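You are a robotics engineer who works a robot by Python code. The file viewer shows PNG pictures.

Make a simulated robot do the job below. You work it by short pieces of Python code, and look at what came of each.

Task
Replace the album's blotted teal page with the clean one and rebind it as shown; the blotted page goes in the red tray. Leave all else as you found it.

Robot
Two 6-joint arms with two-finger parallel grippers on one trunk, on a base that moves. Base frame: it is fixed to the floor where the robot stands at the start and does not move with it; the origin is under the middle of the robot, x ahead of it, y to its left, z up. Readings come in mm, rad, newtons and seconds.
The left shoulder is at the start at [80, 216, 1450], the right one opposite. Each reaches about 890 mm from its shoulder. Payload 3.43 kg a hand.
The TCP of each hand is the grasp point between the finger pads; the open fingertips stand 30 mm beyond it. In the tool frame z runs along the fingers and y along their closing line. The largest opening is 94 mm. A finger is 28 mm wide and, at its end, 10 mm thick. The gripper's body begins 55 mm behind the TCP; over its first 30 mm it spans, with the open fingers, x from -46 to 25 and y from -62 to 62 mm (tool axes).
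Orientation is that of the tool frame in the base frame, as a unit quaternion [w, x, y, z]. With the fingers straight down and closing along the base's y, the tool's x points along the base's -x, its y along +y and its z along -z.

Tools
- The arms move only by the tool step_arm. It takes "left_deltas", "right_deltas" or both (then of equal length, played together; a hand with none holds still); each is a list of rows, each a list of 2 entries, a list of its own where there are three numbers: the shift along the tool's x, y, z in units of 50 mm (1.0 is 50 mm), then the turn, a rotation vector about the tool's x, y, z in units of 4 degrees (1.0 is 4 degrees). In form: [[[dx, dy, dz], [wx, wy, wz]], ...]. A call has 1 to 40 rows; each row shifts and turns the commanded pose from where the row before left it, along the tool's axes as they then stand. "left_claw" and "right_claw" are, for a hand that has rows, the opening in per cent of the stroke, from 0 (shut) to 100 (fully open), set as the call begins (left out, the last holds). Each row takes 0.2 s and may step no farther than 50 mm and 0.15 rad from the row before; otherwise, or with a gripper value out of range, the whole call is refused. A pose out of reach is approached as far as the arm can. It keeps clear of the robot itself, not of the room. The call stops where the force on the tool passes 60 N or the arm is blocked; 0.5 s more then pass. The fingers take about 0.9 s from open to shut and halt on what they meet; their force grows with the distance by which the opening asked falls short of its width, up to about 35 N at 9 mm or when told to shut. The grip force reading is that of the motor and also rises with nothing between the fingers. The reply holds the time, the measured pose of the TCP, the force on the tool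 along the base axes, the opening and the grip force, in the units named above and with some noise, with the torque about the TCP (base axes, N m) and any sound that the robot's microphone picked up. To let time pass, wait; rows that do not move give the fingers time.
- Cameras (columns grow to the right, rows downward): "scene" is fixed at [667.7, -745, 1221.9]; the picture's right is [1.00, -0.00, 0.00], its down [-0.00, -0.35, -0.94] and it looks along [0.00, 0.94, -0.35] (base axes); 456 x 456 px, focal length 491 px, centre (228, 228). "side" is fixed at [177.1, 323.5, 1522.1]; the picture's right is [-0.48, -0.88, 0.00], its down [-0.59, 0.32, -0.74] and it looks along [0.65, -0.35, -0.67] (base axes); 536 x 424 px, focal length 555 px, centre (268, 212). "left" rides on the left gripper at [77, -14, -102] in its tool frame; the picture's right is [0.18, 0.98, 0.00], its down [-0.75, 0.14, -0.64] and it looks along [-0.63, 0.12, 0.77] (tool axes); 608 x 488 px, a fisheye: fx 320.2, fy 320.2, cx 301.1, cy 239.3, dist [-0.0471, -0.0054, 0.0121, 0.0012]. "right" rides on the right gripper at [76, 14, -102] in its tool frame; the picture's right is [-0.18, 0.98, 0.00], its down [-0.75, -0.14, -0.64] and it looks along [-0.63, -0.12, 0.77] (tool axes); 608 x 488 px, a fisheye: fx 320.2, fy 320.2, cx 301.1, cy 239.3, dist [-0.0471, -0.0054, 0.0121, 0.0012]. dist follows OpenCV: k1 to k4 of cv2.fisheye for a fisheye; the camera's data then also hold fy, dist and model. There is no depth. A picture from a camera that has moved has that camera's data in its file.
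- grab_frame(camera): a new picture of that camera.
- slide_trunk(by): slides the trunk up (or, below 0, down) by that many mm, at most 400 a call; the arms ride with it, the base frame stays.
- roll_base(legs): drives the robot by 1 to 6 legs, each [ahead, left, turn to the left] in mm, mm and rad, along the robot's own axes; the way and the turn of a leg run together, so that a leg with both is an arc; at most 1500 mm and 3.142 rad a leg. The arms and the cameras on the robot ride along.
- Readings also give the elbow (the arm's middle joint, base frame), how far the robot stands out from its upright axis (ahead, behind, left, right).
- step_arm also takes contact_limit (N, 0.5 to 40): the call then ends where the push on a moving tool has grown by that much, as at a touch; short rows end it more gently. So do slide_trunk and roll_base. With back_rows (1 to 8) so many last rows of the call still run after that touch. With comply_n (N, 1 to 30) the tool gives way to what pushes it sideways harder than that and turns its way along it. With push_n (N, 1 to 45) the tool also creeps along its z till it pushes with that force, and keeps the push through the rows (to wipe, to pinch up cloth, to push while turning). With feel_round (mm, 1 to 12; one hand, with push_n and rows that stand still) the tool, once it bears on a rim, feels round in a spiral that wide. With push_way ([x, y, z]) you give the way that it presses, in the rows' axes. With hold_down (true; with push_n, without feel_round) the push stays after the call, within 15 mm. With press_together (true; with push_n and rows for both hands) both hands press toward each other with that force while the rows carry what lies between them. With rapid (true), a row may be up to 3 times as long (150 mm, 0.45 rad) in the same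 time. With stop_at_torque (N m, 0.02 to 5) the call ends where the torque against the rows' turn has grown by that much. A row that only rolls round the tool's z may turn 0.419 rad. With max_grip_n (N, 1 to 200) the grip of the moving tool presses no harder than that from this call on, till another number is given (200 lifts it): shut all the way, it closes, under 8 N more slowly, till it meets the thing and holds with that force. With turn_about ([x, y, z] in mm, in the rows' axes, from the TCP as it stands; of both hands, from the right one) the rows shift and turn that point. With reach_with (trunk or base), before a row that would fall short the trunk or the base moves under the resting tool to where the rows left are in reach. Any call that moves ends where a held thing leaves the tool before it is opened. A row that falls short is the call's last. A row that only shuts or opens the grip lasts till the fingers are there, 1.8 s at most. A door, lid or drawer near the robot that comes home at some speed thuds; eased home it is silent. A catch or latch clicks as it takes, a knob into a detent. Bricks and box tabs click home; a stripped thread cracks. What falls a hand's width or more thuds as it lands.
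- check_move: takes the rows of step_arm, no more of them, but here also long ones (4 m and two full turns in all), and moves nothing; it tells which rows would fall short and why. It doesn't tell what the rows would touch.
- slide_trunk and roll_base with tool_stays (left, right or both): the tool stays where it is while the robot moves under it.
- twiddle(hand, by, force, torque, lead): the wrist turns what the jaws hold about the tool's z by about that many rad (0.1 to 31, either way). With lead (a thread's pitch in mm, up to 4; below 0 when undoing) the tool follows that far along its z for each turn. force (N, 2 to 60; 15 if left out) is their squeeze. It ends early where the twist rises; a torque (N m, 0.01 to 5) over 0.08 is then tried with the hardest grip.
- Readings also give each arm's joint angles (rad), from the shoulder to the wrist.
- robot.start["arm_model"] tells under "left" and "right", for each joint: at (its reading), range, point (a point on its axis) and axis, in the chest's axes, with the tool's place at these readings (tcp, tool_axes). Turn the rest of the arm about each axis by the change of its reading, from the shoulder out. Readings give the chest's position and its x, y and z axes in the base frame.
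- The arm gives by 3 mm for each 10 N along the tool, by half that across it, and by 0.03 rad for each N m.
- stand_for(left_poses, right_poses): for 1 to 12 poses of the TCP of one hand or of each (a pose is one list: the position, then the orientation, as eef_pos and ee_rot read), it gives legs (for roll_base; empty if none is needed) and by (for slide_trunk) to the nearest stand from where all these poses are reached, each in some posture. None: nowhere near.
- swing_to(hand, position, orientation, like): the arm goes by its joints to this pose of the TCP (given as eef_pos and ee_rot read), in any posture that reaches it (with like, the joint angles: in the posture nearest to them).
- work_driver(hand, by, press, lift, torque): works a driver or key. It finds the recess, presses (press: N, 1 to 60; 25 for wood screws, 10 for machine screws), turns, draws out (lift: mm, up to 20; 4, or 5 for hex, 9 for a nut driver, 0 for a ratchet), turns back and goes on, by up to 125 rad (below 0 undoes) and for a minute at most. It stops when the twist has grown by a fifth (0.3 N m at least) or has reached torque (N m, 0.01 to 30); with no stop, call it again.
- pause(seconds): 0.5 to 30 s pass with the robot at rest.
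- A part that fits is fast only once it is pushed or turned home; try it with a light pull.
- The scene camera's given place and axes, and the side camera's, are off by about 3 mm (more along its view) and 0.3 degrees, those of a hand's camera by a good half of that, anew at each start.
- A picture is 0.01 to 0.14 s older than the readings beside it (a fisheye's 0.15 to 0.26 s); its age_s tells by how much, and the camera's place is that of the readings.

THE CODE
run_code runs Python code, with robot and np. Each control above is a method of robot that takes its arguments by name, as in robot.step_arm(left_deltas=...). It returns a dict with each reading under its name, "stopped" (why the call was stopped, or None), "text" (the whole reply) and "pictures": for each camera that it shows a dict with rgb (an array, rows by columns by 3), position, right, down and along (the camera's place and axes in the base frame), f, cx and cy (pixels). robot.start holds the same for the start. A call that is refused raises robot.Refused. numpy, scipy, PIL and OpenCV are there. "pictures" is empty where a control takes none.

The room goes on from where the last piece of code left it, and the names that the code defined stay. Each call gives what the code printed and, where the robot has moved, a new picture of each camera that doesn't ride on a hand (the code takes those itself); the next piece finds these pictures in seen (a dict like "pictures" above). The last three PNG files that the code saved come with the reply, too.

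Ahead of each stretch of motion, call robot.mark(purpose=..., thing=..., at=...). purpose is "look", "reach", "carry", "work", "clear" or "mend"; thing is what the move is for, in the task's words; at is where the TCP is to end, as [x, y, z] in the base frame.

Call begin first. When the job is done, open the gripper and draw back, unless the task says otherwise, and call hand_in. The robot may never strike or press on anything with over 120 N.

Request:
begin()

```text
The code runs in /workdir/runs/start0.
clock: 0.0
left_eef_pos: [560.0, 207.8, 972.7]
left_ee_rot: [0.0, 0.001, 1.0, 0.0]
left_ft_force: [0.6, -0.5, 0.8]
left_wrist_torque: [-0.02, -0.01, -0.01]
left_finger_gap: 94.1
left_gripper_force: 0.0
left_joint angles: [-0.017, 0.368, 0.0, 1.484, 0.0, -1.852, 0.017]
left_elbow: [244.0, 210.9, 1127.4]
right_eef_pos: [561.7, -227.1, 1024.6]
right_ee_rot: [0.0, 0.0, 1.0, 0.0]
right_ft_force: [0.6, 0.1, 0.0]
right_wrist_torque: [-0.04, 0.0, -0.02]
right_finger_gap: 94.3
right_gripper_force: 0.1
right_joint angles: [0.024, 0.412, 0.0, 1.588, 0.0, -2.0, -0.023]
right_elbow: [256.8, -216.0, 1132.2]
trunk travel left (down, up): [-782.0, 58.0]
robot x, y, heading: [-2.4, -4.4, -0.002]
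stands out: [609.0, 332.0, 304.0, 305.0]
chest position: [1.0, 0.1, 1450.1]
chest axes: [[1.0, 0.0, -0.0003], [0.0, 1.0, 0.0], [0.0003, 0.0, 1.0]]
at 0 s; pictures: scene, side
```

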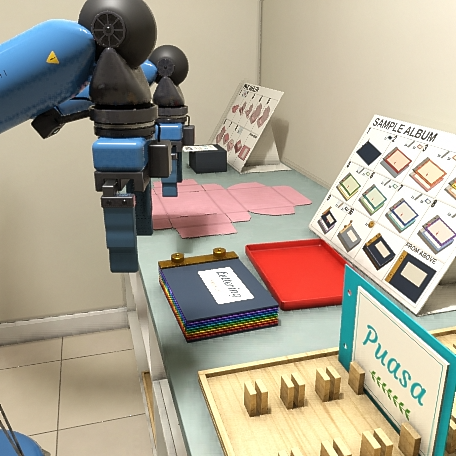

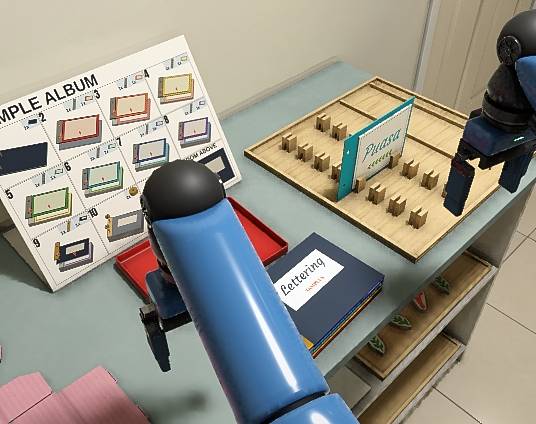

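```python
from PIL import Image
import json
print({k:(v if k not in('pictures','text','arm_model') else '...') for k,v in robot.start.items()})
print(robot.start['arm_model'])
P={}
for c in ['scene','side','left','right']:
    r=robot.grab_frame(camera=c)
    p=r['pictures'][c]; P[c]=p
    print(c,{k:v for k,v in p.items() if k!='rgb'})
    Image.fromarray(p['rgb']).save(f'{c}0.png')
def up(p,name,box=None,s=3):
    im=Image.fromarray(p['rgb'] if isinstance(p,dict) else p)
    if box: im=im.crop(box)
    im=im.resize((int(im.width*s),int(im.height*s)),Image.LANCZOS); im.save(name)
up(P['left'],'a.png',s=2);up(P['right'],'b.png',s=2);up(P['side'],'c.png',(0,20,260,300),4)
```

```text
{'stopped': None, 'text': '...', 'clock': 0.0, 'left_eef_pos': [560.0, 207.8, 972.7], 'left_ee_rot': [0.0, 0.001, 1.0, 0.0], 'left_ft_force': [0.6, -0.5, 0.8], 'left_wrist_torque': [-0.02, -0.01, -0.01], 'left_finger_gap': 94.1, 'left_gripper_force': 0.0, 'left_joint angles': [-0.017, 0.368, 0.0, 1.484, 0.0, -1.852, 0.017], 'left_elbow': [244.0, 210.9, 1127.4], 'right_eef_pos': [561.7, -227.1, 1024.6], 'right_ee_rot': [0.0, 0.0, 1.0, 0.0], 'right_ft_force': [0.6, 0.1, 0.0], 'right_wrist_torque': [-0.04, 0.0, -0.02], 'right_finger_gap': 94.3, 'right_gripper_force': 0.1, 'right_joint angles': [0.024, 0.412, 0.0, 1.588, 0.0, -2.0, -0.023], 'right_elbow': [256.8, -216.0, 1132.2], 'trunk travel left (down, up)': [-782.0, 58.0], 'robot x, y, heading': [-2.4, -4.4, -0.002], 'stands out': [609.0, 332.0, 304.0, 305.0], 'chest position': [1.0, 0.1, 1450.1], 'chest axes': [[1.0, 0.0, -0.0003], [0.0, 1.0, 0.0], [0.0003, 0.0, 1.0]], 'pictures': '...', 'arm_model': '...'}
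{'left': {'at': [-0.01676, 0.36861, 0.0, 1.4837, 0.0, -1.85214, 0.01676], 'range': [[-1.8675, 1.8675], [-1.15192, 2.16421], [0.0, 0.0], [0.03491, 2.56563], [-2.86234, 2.86234], [-2.00713, 2.00713], [-3.00197, 3.00197]], 'point': [[79.6, 215.6, 102.1], [79.6, 215.6, 0.2], [118.8, 215.0, -101.2], [244.8, 212.9, -324.5], [352.7, 211.0, -331.8], [560.1, 207.6, -271.8], [560.1, 207.6, -341.8]], 'axis': [[-0.0003, 0.0, 1.0], [-0.0168, -0.9999, 0.0], [0.0, 0.0, 0.0], [-0.0168, -0.9999, 0.0], [-0.9605, 0.0161, -0.2779], [-0.0168, -0.9999, 0.0], [-0.0002, 0.0, 1.0]], 'slides': [False, False, False, False, False, False, False], 'tcp': [560.1, 207.6, -476.8], 'tool_axes': [[-1.0, 0.0, -0.0002], [0.0, 1.0, 0.0], [0.0002, 0.0, -1.0]]}, 'right': {'at': [0.02356, 0.41155, 0.0, 1.58825, 0.0, -1.99962, -0.02356], 'range': [[-1.8675, 1.8675], [-1.15192, 2.16421], [0.0, 0.0], [0.03491, 2.56563], [-2.86234, 2.86234], [-2.00713, 2.00713], [-3.00197, 3.00197]], 'point': [[79.6, -215.6, 102.1], [79.6, -215.6, 0.2], [123.1, -216.7, -99.4], [258.5, -219.8, -317.1], [366.3, -222.4, -308.5], [562.6, -227.0, -218.6], [562.6, -227.0, -288.6]], 'axis': [[0.0003, 0.0, -1.0], [-0.0236, -0.9997, 0.0], [0.0, 0.0, 0.0], [-0.0236, -0.9997, 0.0], [0.909, -0.0215, 0.4162], [-0.0236, -0.9997, 0.0001], [0.0004, -0.0001, -1.0]], 'slides': [False, False, False, False, False, False, False], 'tcp': [562.7, -227.0, -423.6], 'tool_axes': [[-1.0, 0.0001, -0.0004], [0.0001, 1.0, -0.0001], [0.0004, -0.0001, -1.0]]}}
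scene {'position': array([ 667.7, -745. , 1221.9]), 'right': array([ 1.e+00, -3.e-04,  0.e+00]), 'down': array([-1.000e-04, -3.534e-01, -9.355e-01]), 'along': array([ 3.000e-04,  9.355e-01, -3.534e-01]), 'f': 490.6, 'cx': 228.0, 'cy': 228.0, 'age_s': 0.077}
side {'position': array([ 177.1,  323.5, 1522.1]), 'right': array([-0.4753, -0.8798,  0.    ]), 'down': array([-0.593 ,  0.3204, -0.7387]), 'along': array([ 0.6499, -0.3511, -0.6741]), 'f': 554.9, 'cx': 268.0, 'cy': 212.0, 'age_s': 0.065}
left {'position': array([ 484.9,  192.7, 1074.6]), 'right': array([-0.1833,  0.983 , -0.002 ]), 'down': array([0.7543, 0.142 , 0.641 ]), 'along': array([ 0.6304,  0.116 , -0.7676]), 'f': 320.2, 'cx': 301.1, 'cy': 239.3, 'fy': 320.2, 'dist': array([-0.0471, -0.0054,  0.0121,  0.0012]), 'model': 'fisheye', 'age_s': 0.179}
right {'position': array([ 486.3, -210.7, 1128.4]), 'right': array([ 1.831e-01,  9.831e-01, -4.000e-04]), 'down': array([ 0.754 , -0.1402,  0.6417]), 'along': array([ 0.6308, -0.1179, -0.7669]), 'f': 320.2, 'cx': 301.1, 'cy': 239.3, 'fy': 320.2, 'dist': array([-0.0471, -0.0054,  0.0121,  0.0012]), 'model': 'fisheye', 'age_s': 0.161}
at 0 s; pictures: a.png, b.png, c.png
```

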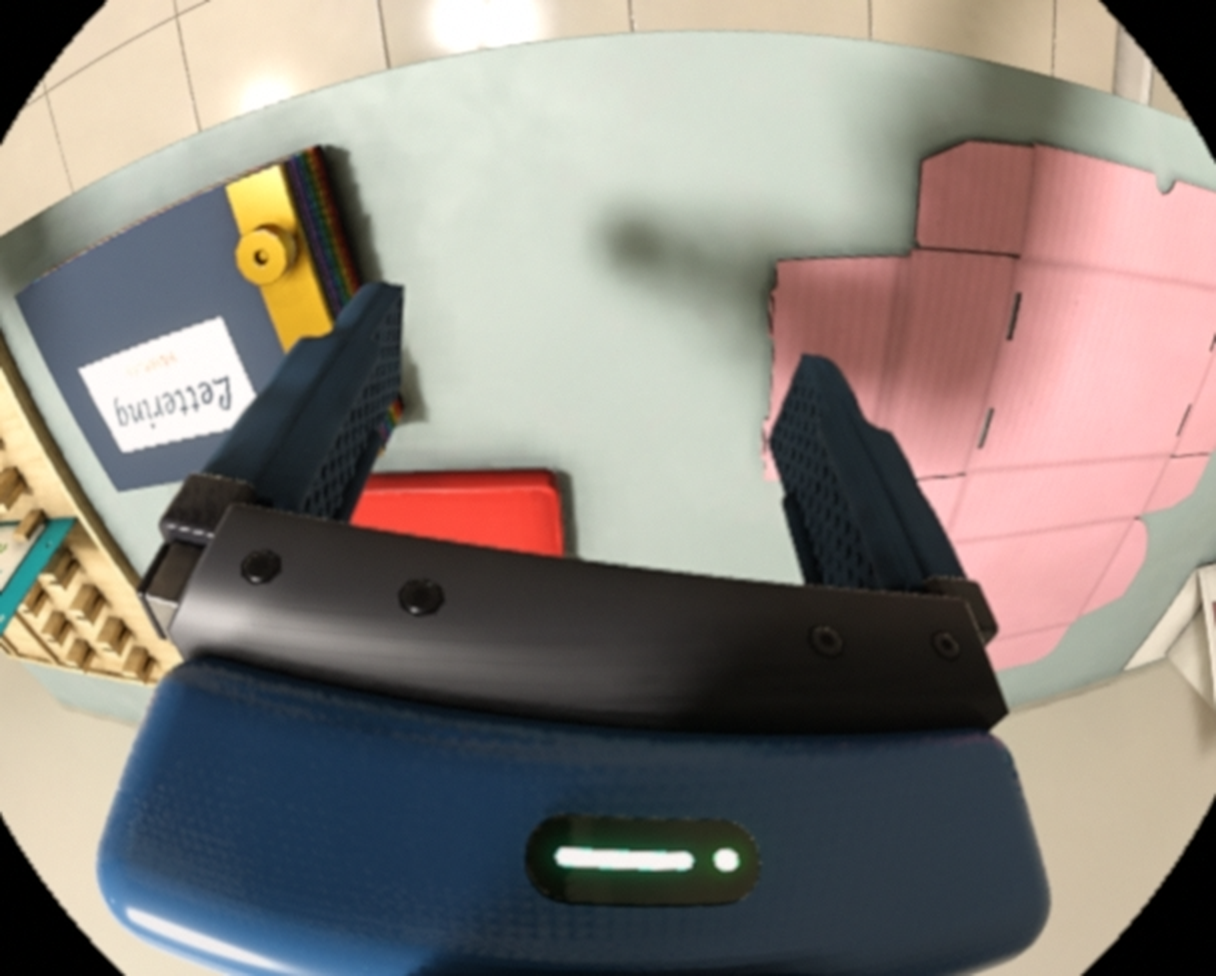

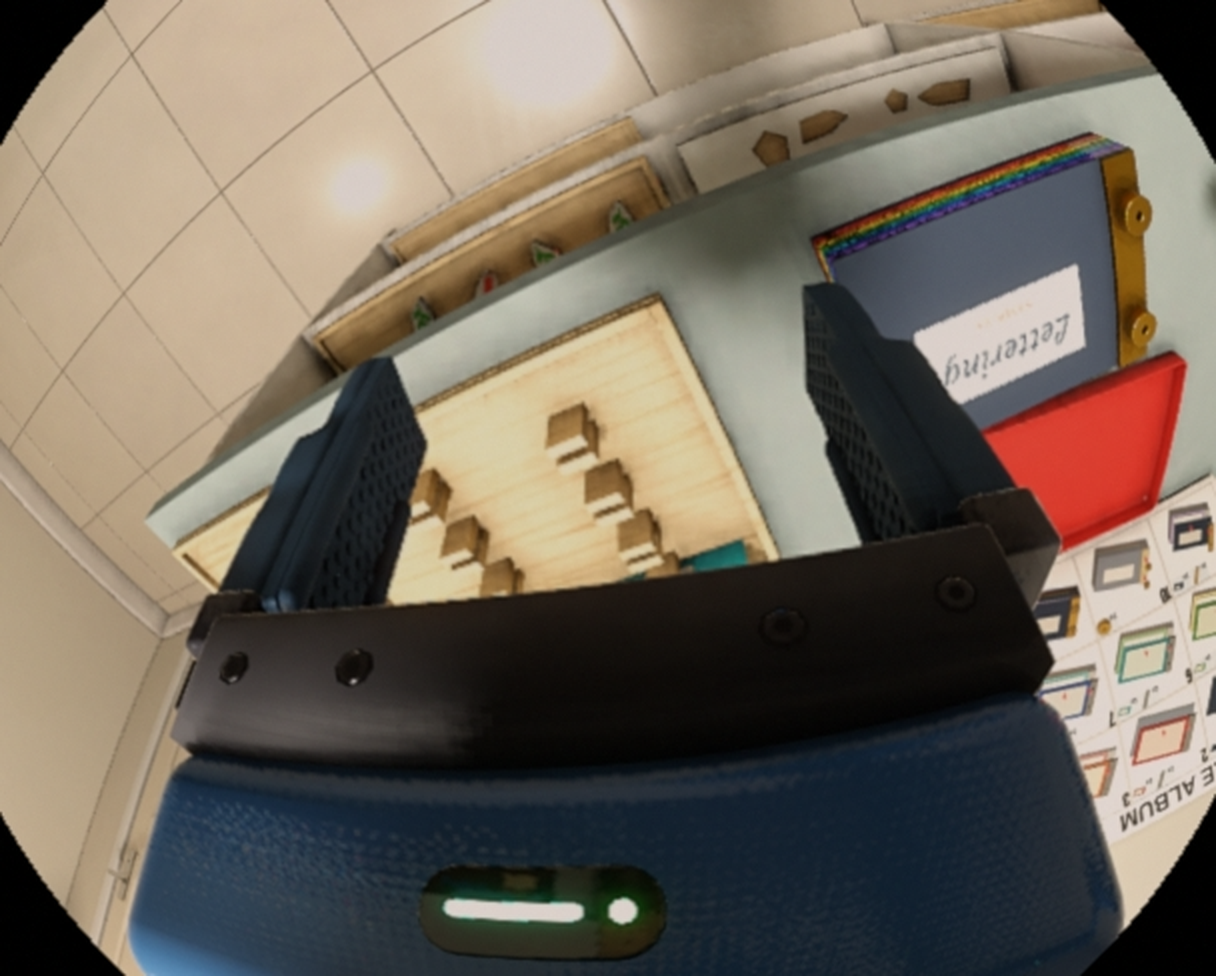

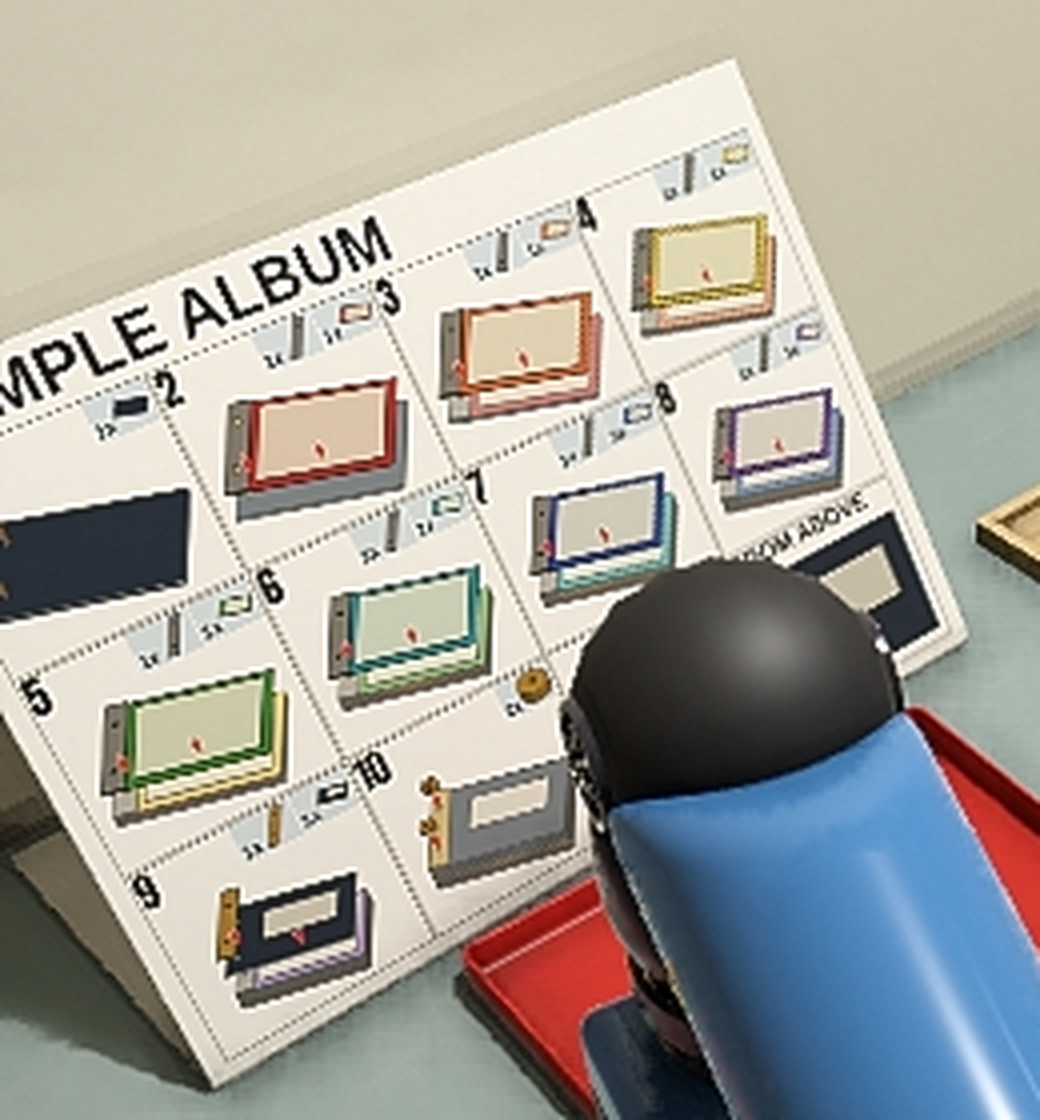

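```python
def avg(c,n=8):
    a=[];
    for i in range(n):
        p=robot.grab_frame(camera=c)['pictures'][c]; a.append(p['rgb'].astype(float))
    p=dict(p); p['rgb']=np.clip(np.mean(a,0),0,255).astype(np.uint8); return p
for c in P: P[c]=avg(c)
up(P['scene'],'a.png',(140,225,300,355),7);up(P['scene'],'b.png',(300,105,456,325),6);up(P['side'],'c.png',(235,60,500,370),4)
```

```text
at 0 s; pictures: a.png, b.png, c.png
```

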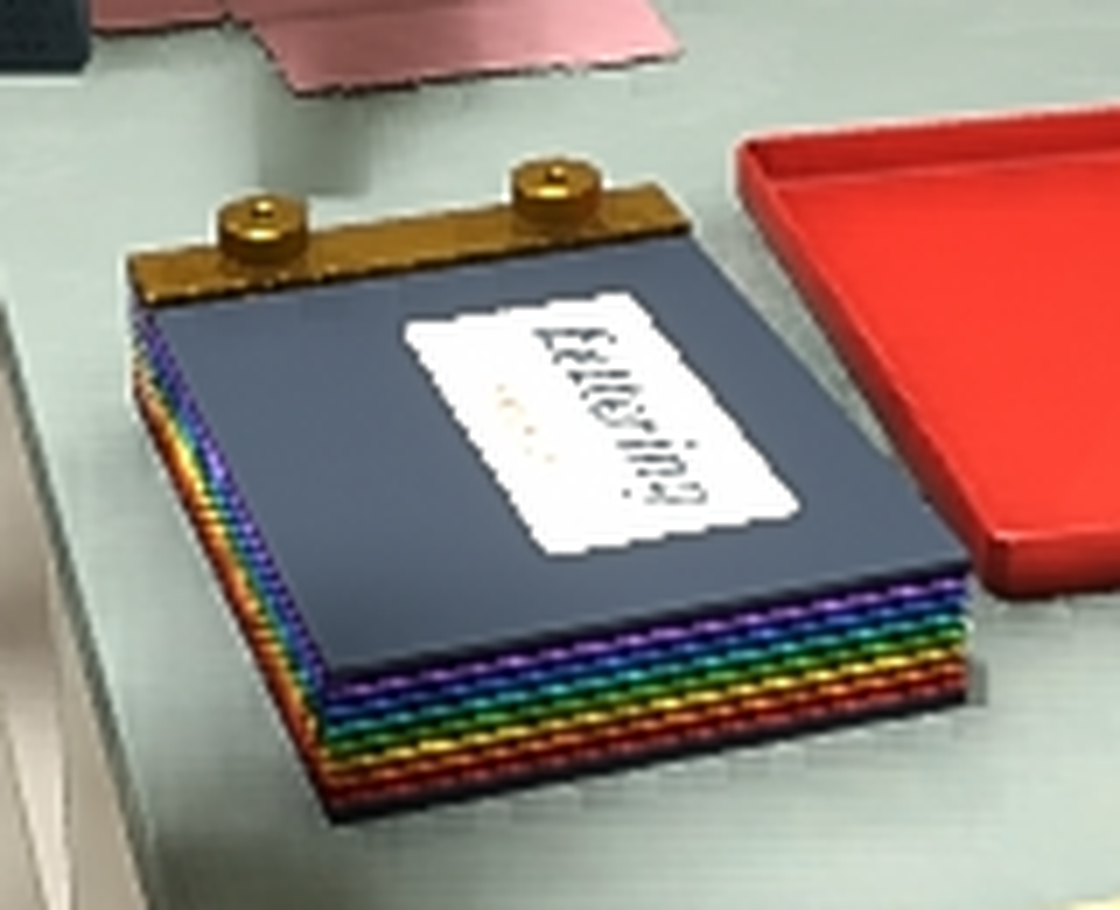

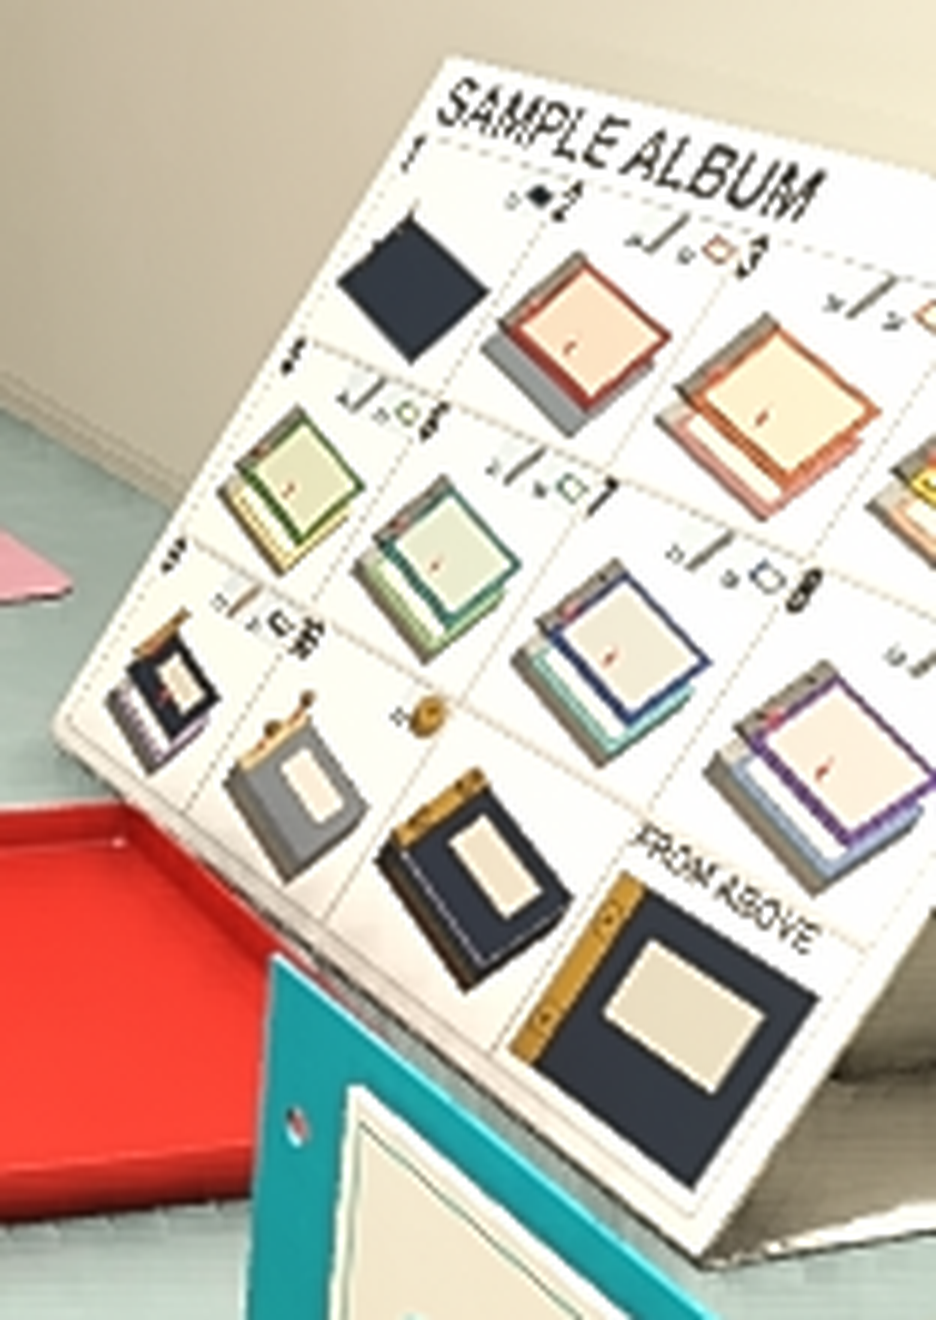

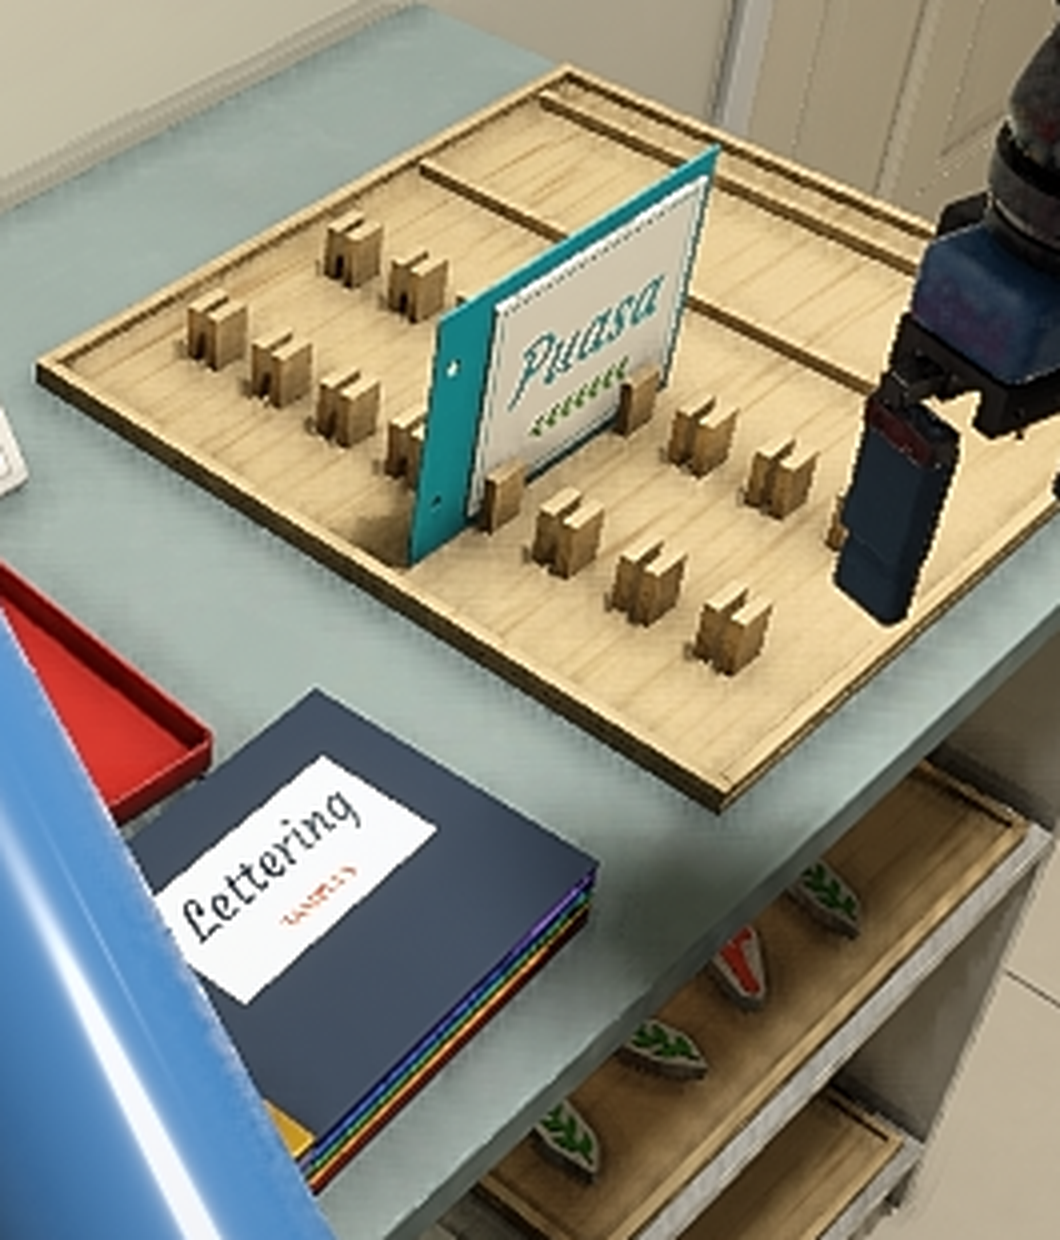

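```python
import cv2
from scipy.spatial.transform import Rotation as Rot
from scipy.optimize import least_squares
def ray(p,uv):
    u,v=uv
    if p.get('model')=='fisheye':
        K=np.array([[p['f'],0,p['cx']],[0,p['fy'],p['cy']],[0,0,1]])
        xd=(u-p['cx'])/p['f']; yd=(v-p['cy'])/p['fy']; td=np.hypot(xd,yd); th=td; k=p['dist']
        for i in range(20): th=td/(1+k[0]*th**2+k[1]*th**4+k[2]*th**6+k[3]*th**8)
        s=np.sin(th)/max(td,1e-9); d=np.array([xd*s,yd*s,np.cos(th)])
    else: d=np.array([(u-p['cx'])/p['f'],(v-p['cy'])/p['f'],1])
    w=d[0]*p['right']+d[1]*p['down']+d[2]*p['along']
    return np.array(p['position']),w/np.linalg.norm(w)
def proj(p,X):
    X=np.asarray(X,float); d=X-p['position']
    x=d@p['right'];y=d@p['down'];z=d@p['along']
    if p.get('model')=='fisheye':
        r=np.hypot(x,y); th=np.arctan2(r,z);k=p['dist']
        td=th*(1+k[0]*th**2+k[1]*th**4+k[2]*th**6+k[3]*th**8); s=td/np.maximum(r,1e-9)
        return np.stack([p['cx']+p['f']*x*s,p['cy']+p['fy']*y*s],-1)
    return np.stack([p['cx']+p['f']*x/z,p['cy']+p['f']*y/z],-1)
def onz(p,uv,z):
    o,d=ray(p,uv); return o+d*(z-o[2])/d[2]
def tri(*obs):
    A=np.zeros((3,3));b=np.zeros(3)
    for p,uv in obs:
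        o,d=ray(p,uv);M=np.eye(3)-np.outer(d,d);A+=M;b+=M@o
    X=np.linalg.solve(A,b)
    return X.round(1),[np.round(proj(p,X)-uv,1).tolist() for p,uv in obs]
np.set_printoptions(suppress=True,precision=3,linewidth=160)
def px(box,s,u,v): return (box[0]+(u+.5)/s-.5,box[1]+(v+.5)/s-.5)
S=lambda u,v:(P['scene'],px((140,225),7,u,v))
D=lambda u,v:(P['side'],px((235,60),4,u,v))
L=lambda u,v:(P['left'],px((0,0),2,u,v))
R=lambda u,v:(P['right'],px((0,0),2,u,v))
print('cover near-right',tri(S(335,668),D(598,861),L(17,296)))
print('cover far-right',tri(S(970,555),D(316,688),L(118,491)))
print('label',tri(S(548,555),D(437,828),L(79,368)),tri(S(800,510),D(324,756),L(123,452)),tri(S(404,324),D(246,1004),L(221,317),R(1079,265)))
print('nut1',tri(S(263,207),L(261,257),R(1139,213)))
print('nut2',tri(S(556,174),R(1145,329)))
print('bar near corner',tri(S(128,258),L(281,165),R(1132,149)),tri(S(146,295),L(227,184),R(1102,158),D(314,1139)))
print('rack corner',tri((P['scene'],(198.5,371)),D(722,797),R(659,294)))
print('teal top',tri((P['scene'],px((300,105),6,274,957)),D(441,321)))
print('tray corner',tri(S(990,540),D(211,738)),tri(S(738,148),L(556,472),R(1185,357)))
```

```text
cover near-right (array([ 608.7, -121.1,  841.4]), [[0.2, 0.5], [-0.9, 1.8], [-2.2, 1.8]])
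cover far-right (array([746.1, -74.3, 842.2]), [[0.3, 0.3], [-0.0, 1.8], [-1.0, 2.0]])
label (array([653. , -74.3, 842.5]), [[0.5, 0.1], [-0.1, 1.9], [-1.5, 1.7]]) (array([709.5, -55.1, 843.1]), [[0.3, 0.2], [-0.2, 1.6], [-1.2, 1.6]]) (array([612.8,  40.9, 845.3]), [[-0.4, -0.7], [-0.6, 1.3], [-0.9, 0.8], [-1.2, 0.6]])
nut1 (array([574.1,  75.3, 860.8]), [[-0.6, 0.1], [0.4, -1.1], [0.2, 1.7]])
nut2 (array([650.9, 105.4, 857.3]), [[-0.1, 0.1], [0.1, 0.1]])
bar near corner (array([539.1,  77.3, 846.2]), [[0.1, -0.3], [0.4, -2.0], [-0.3, 1.1]]) (array([547.4,  50.6, 848.1]), [[0.1, -0.3], [-1.3, -0.9], [-0.1, 1.9], [-0.1, 1.6]])
rack corner (array([ 627.2, -207.2,  817.7]), [[-1.4, -0.2], [0.1, 1.6], [-0.3, 3.8]])
teal top (array([ 818.3, -176.7,  959.3]), [[0.9, -0.9], [0.4, 0.9]])
tray corner (array([757.4, -30.3, 823.6]), [[1.3, -0.9], [0.8, 1.3]]) (array([699.9, 208.7, 820.1]), [[-1.9, 0.7], [1.1, 4.8], [-1.1, -0.4]])
at 0 s; pictures: none, as the robot has not moved
```

```python
from PIL import ImageDraw
def ortho(p,O,ex,ey,w,h,res):
    # picture of the plane through O (top-left), ex to the right, ey downward
    u,v=np.meshgrid(np.arange(int(w/res)),np.arange(int(h/res)))
    X=np.asarray(O,float)+u[...,None]*res*np.asarray(ex,float)+v[...,None]*res*np.asarray(ey,float)
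    uv=proj(p,X).astype(np.float32)
    return cv2.remap(p['rgb'],uv[...,0],uv[...,1],cv2.INTER_CUBIC)
def top(p,z,x0,x1,y0,y1,res,step=50):
    im=Image.fromarray(ortho(p,[x1,y1,z],[0,-1,0],[-1,0,0],y1-y0,x1-x0,res)); d=ImageDraw.Draw(im)
    for x in range(int(np.ceil(x0/step)*step),int(x1)+1,step):
        d.line([(0,(x1-x)/res),(im.width,(x1-x)/res)],fill=(255,255,0),width=1); d.text((2,(x1-x)/res),str(x),fill=(255,0,255))
    for y in range(int(np.ceil(y0/step)*step),int(y1)+1,step):
        d.line([((y1-y)/res,0),((y1-y)/res,im.height)],fill=(255,255,0),width=1); d.text(((y1-y)/res+2,2),str(y),fill=(255,0,255))
    return im
print('album bottom', tri(S(335,822),R(812,238)))
top(P['side'],806,400,1150,-650,500,0.9).save('a.png')
top(P['left'],806,400,1150,-650,500,0.9).save('b.png')
top(P['right'],806,400,1150,-650,500,0.9).save('c.png')
```

```text
album bottom (array([ 607. , -117.1,  801.9]), [[-0.0, 0.0], [-0.0, 0.0]])
at 0 s; pictures: a.png, b.png, c.png
```

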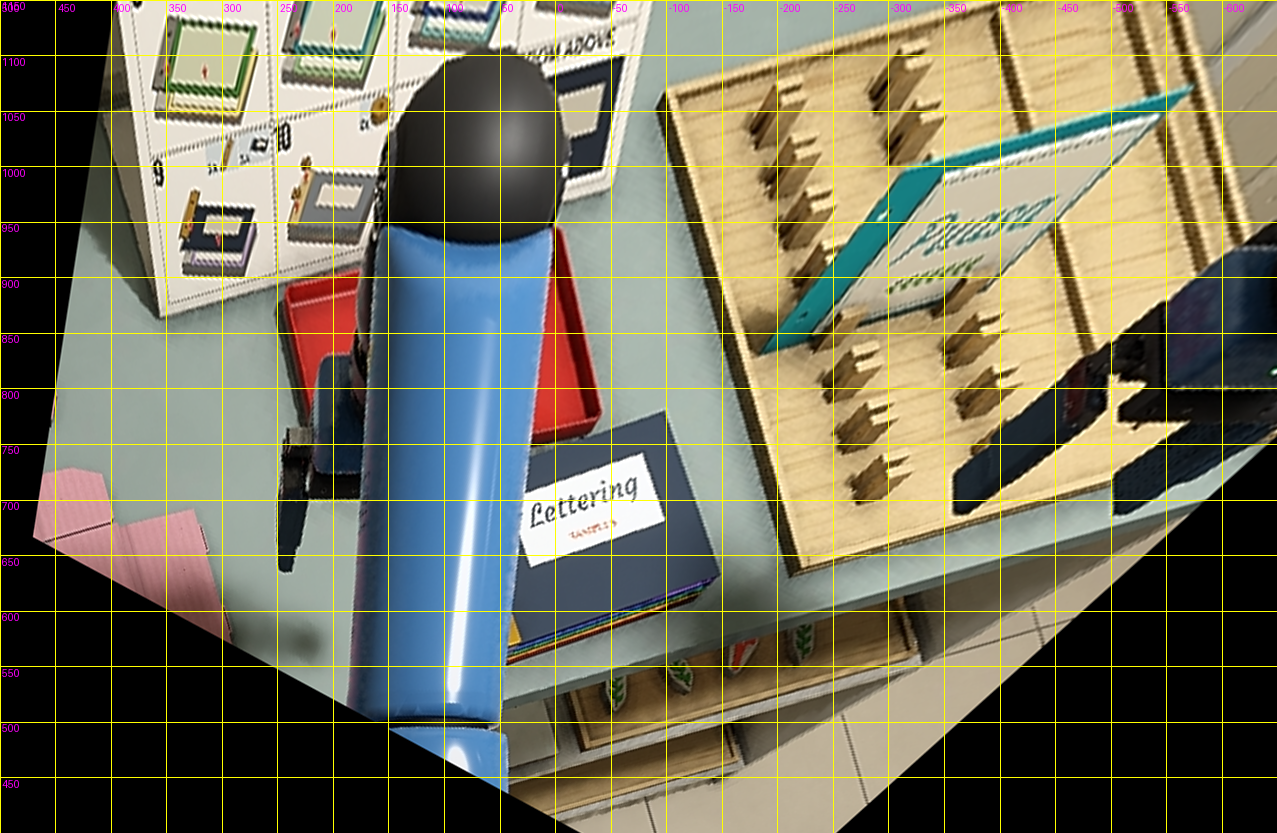

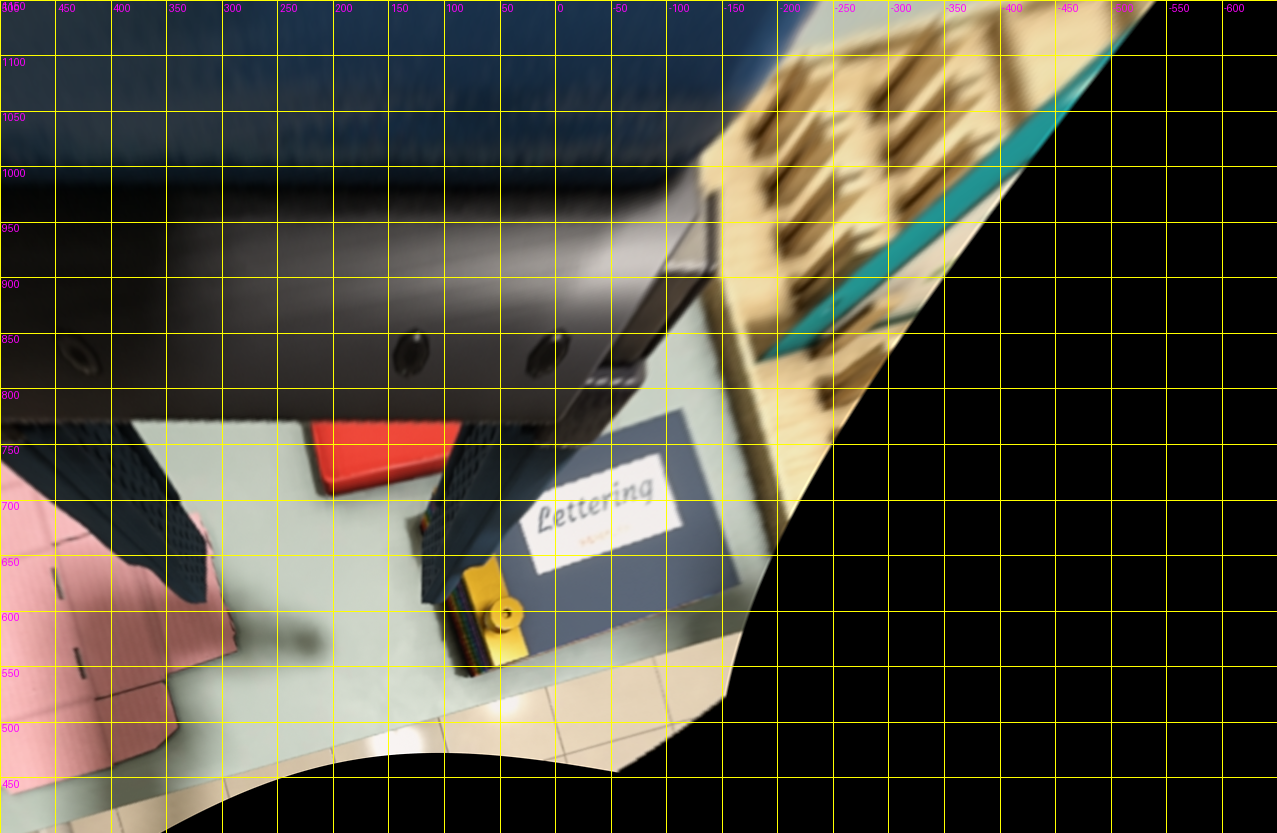

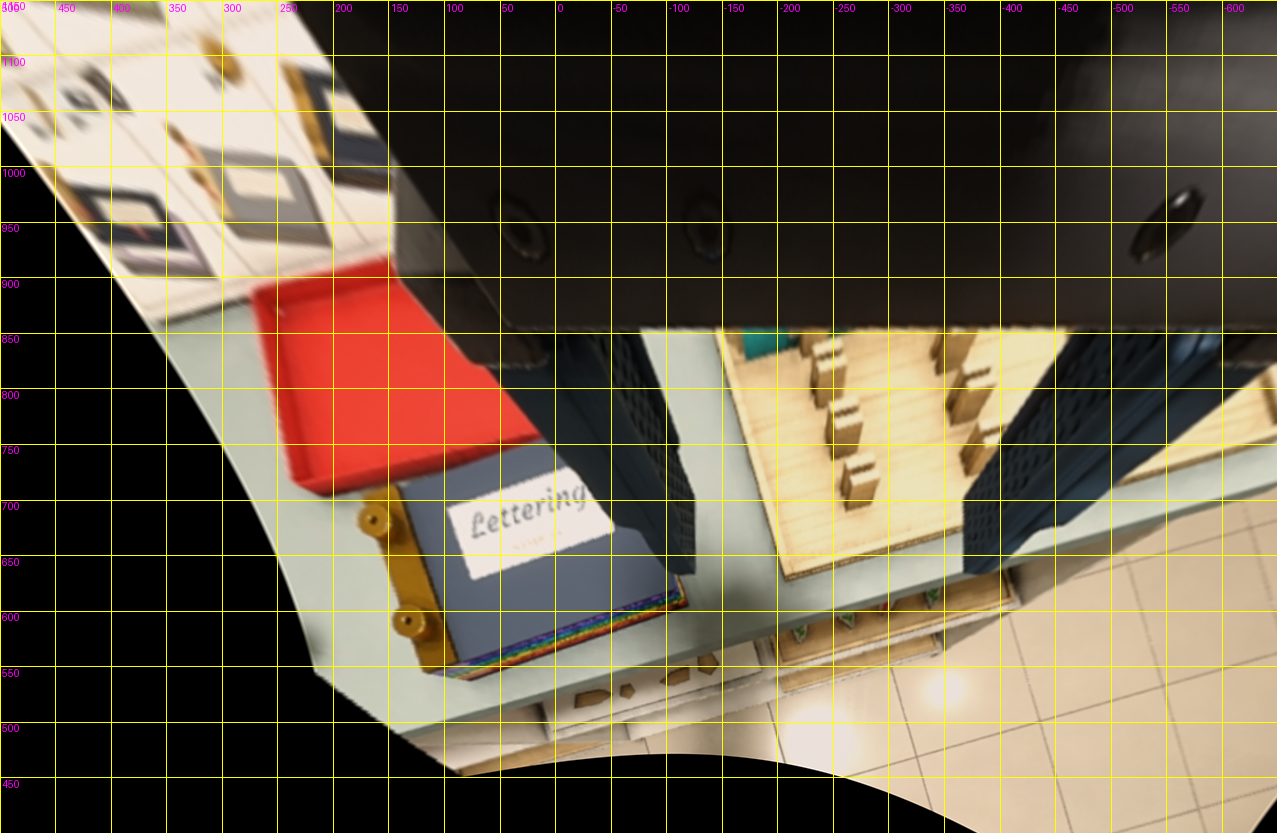

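```python
up(P['left'],'a.png',(90,60,220,230),7);up(P['right'],'b.png',(395,55,600,195),6);up(P['scene'],'c.png',(325,255,456,456),6)
```

```text
at 0 s; pictures: a.png, b.png, c.png
```

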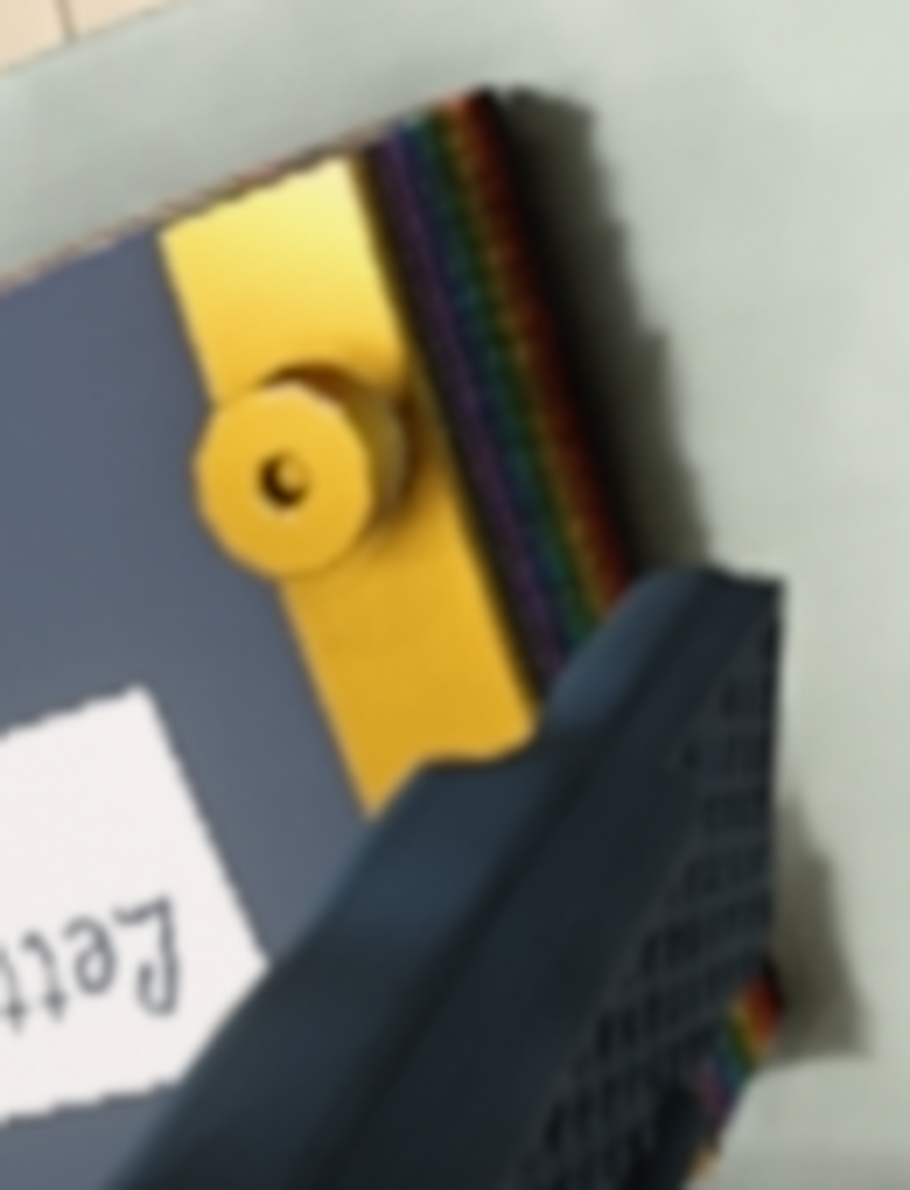

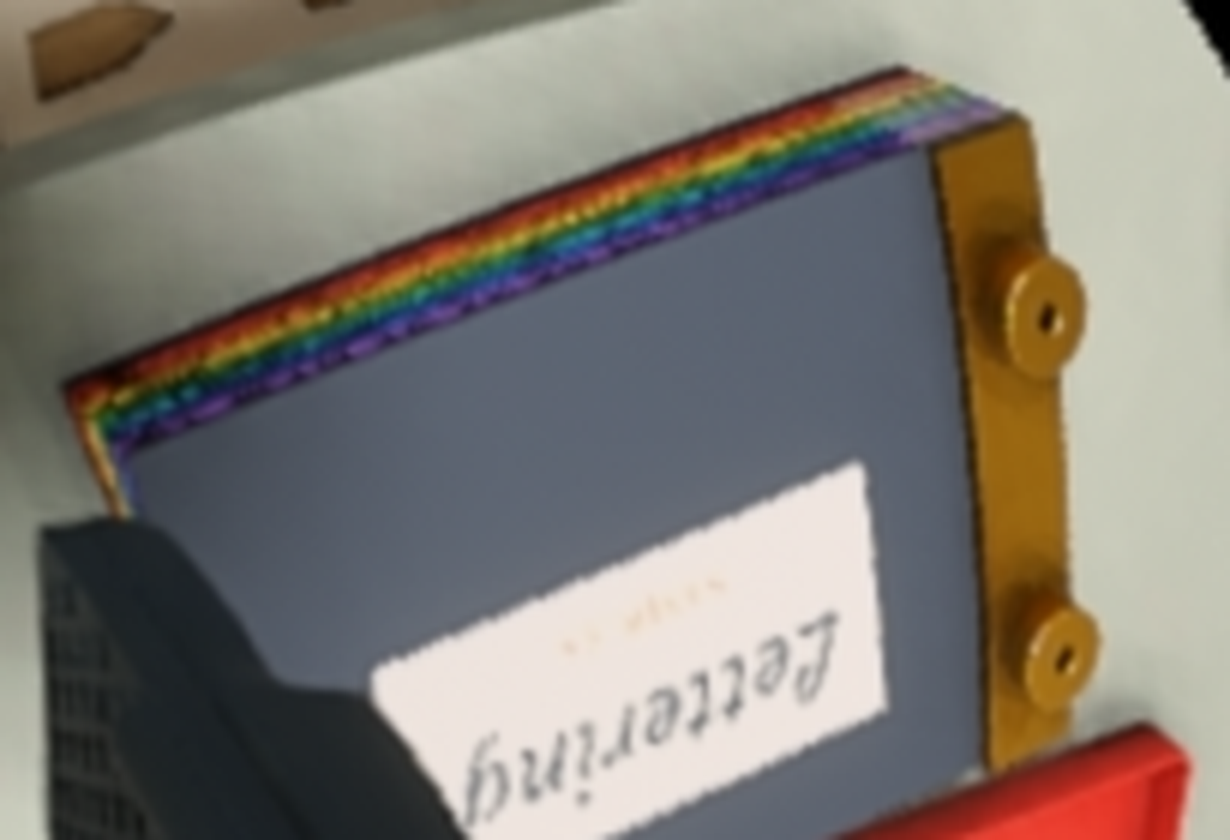

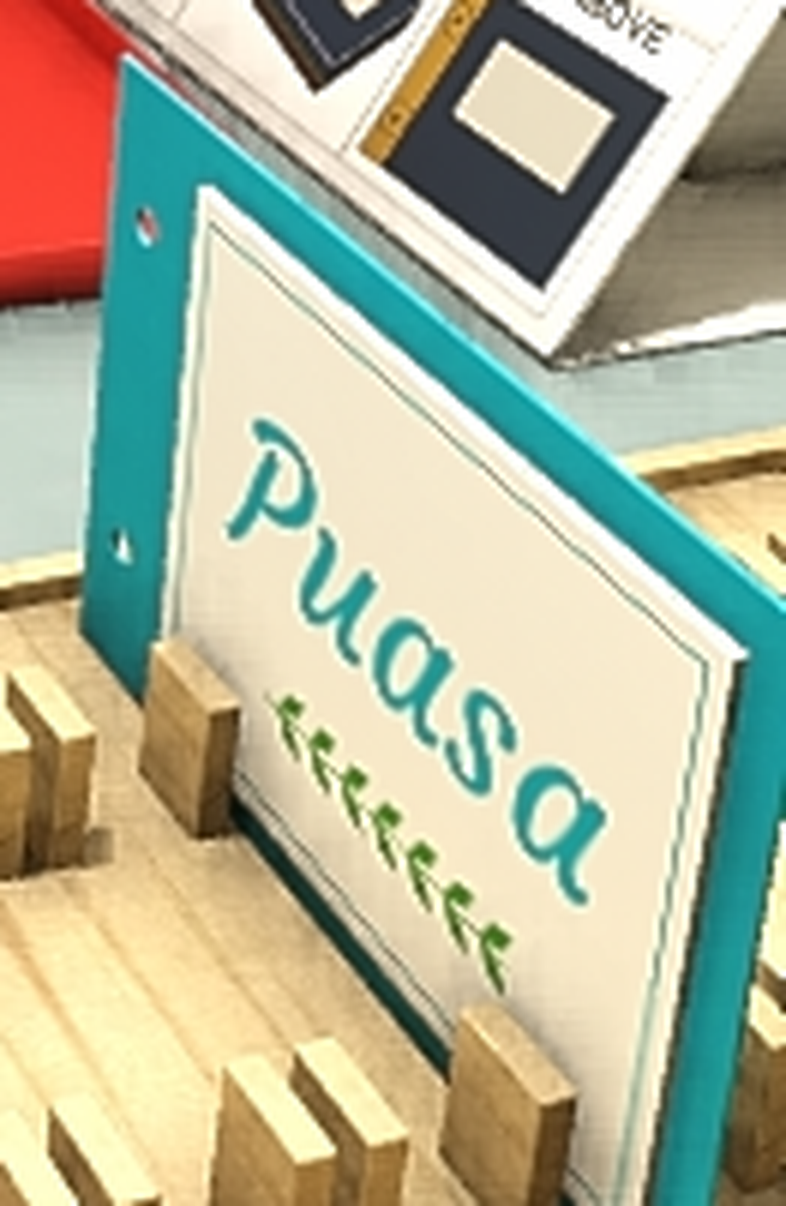

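```python
C=lambda u,v:(P['scene'],px((325,255),6,u,v))
print('TL',tri(C(124,56),D(441,321)))
print('BL',tri(C(81,628),D(409,566)))
print('hole top',tri(C(147,226),D(453,368)))
print('hole bot',tri(C(121,543),D(436,501)))
print('card TL',tri(C(199,187),D(497,309)))
print('card TR',tri(C(737,661),D(709,179)))
up(P['side'],'c.png',(330,85,425,210),9)
A=np.array(tri(C(124,56),D(441,321))[0]); 
ex=np.array([np.sin(np.radians(15.5)),-np.cos(np.radians(15.5)),0])
O=A-ex*20+[0,0,15]
a=ortho(P['scene'],O,ex,[0,0,-1],250,180,0.25);b=ortho(P['side'],O,ex,[0,0,-1],250,180,0.25)
Image.fromarray(a).save('a.png');Image.fromarray(b).save('b.png')
```

```text
TL (array([ 818.3, -176.7,  959.4]), [[0.9, -0.8], [0.4, 0.8]])
BL (array([ 820.9, -176.4,  814.9]), [[1.0, -0.7], [0.5, 0.8]])
hole top (array([ 823. , -190.3,  926.2]), [[1.0, -0.9], [0.4, 0.9]])
hole bot (array([ 824.1, -190.6,  847.5]), [[1.0, -0.8], [0.5, 0.8]])
card TL (array([ 826.4, -214. ,  948.1]), [[1.3, -1.1], [0.5, 1.0]])
card TR (array([ 869.4, -369.6,  947.6]), [[1.2, -1.1], [0.3, 0.7]])
at 0 s; pictures: c.png, a.png, b.png
```

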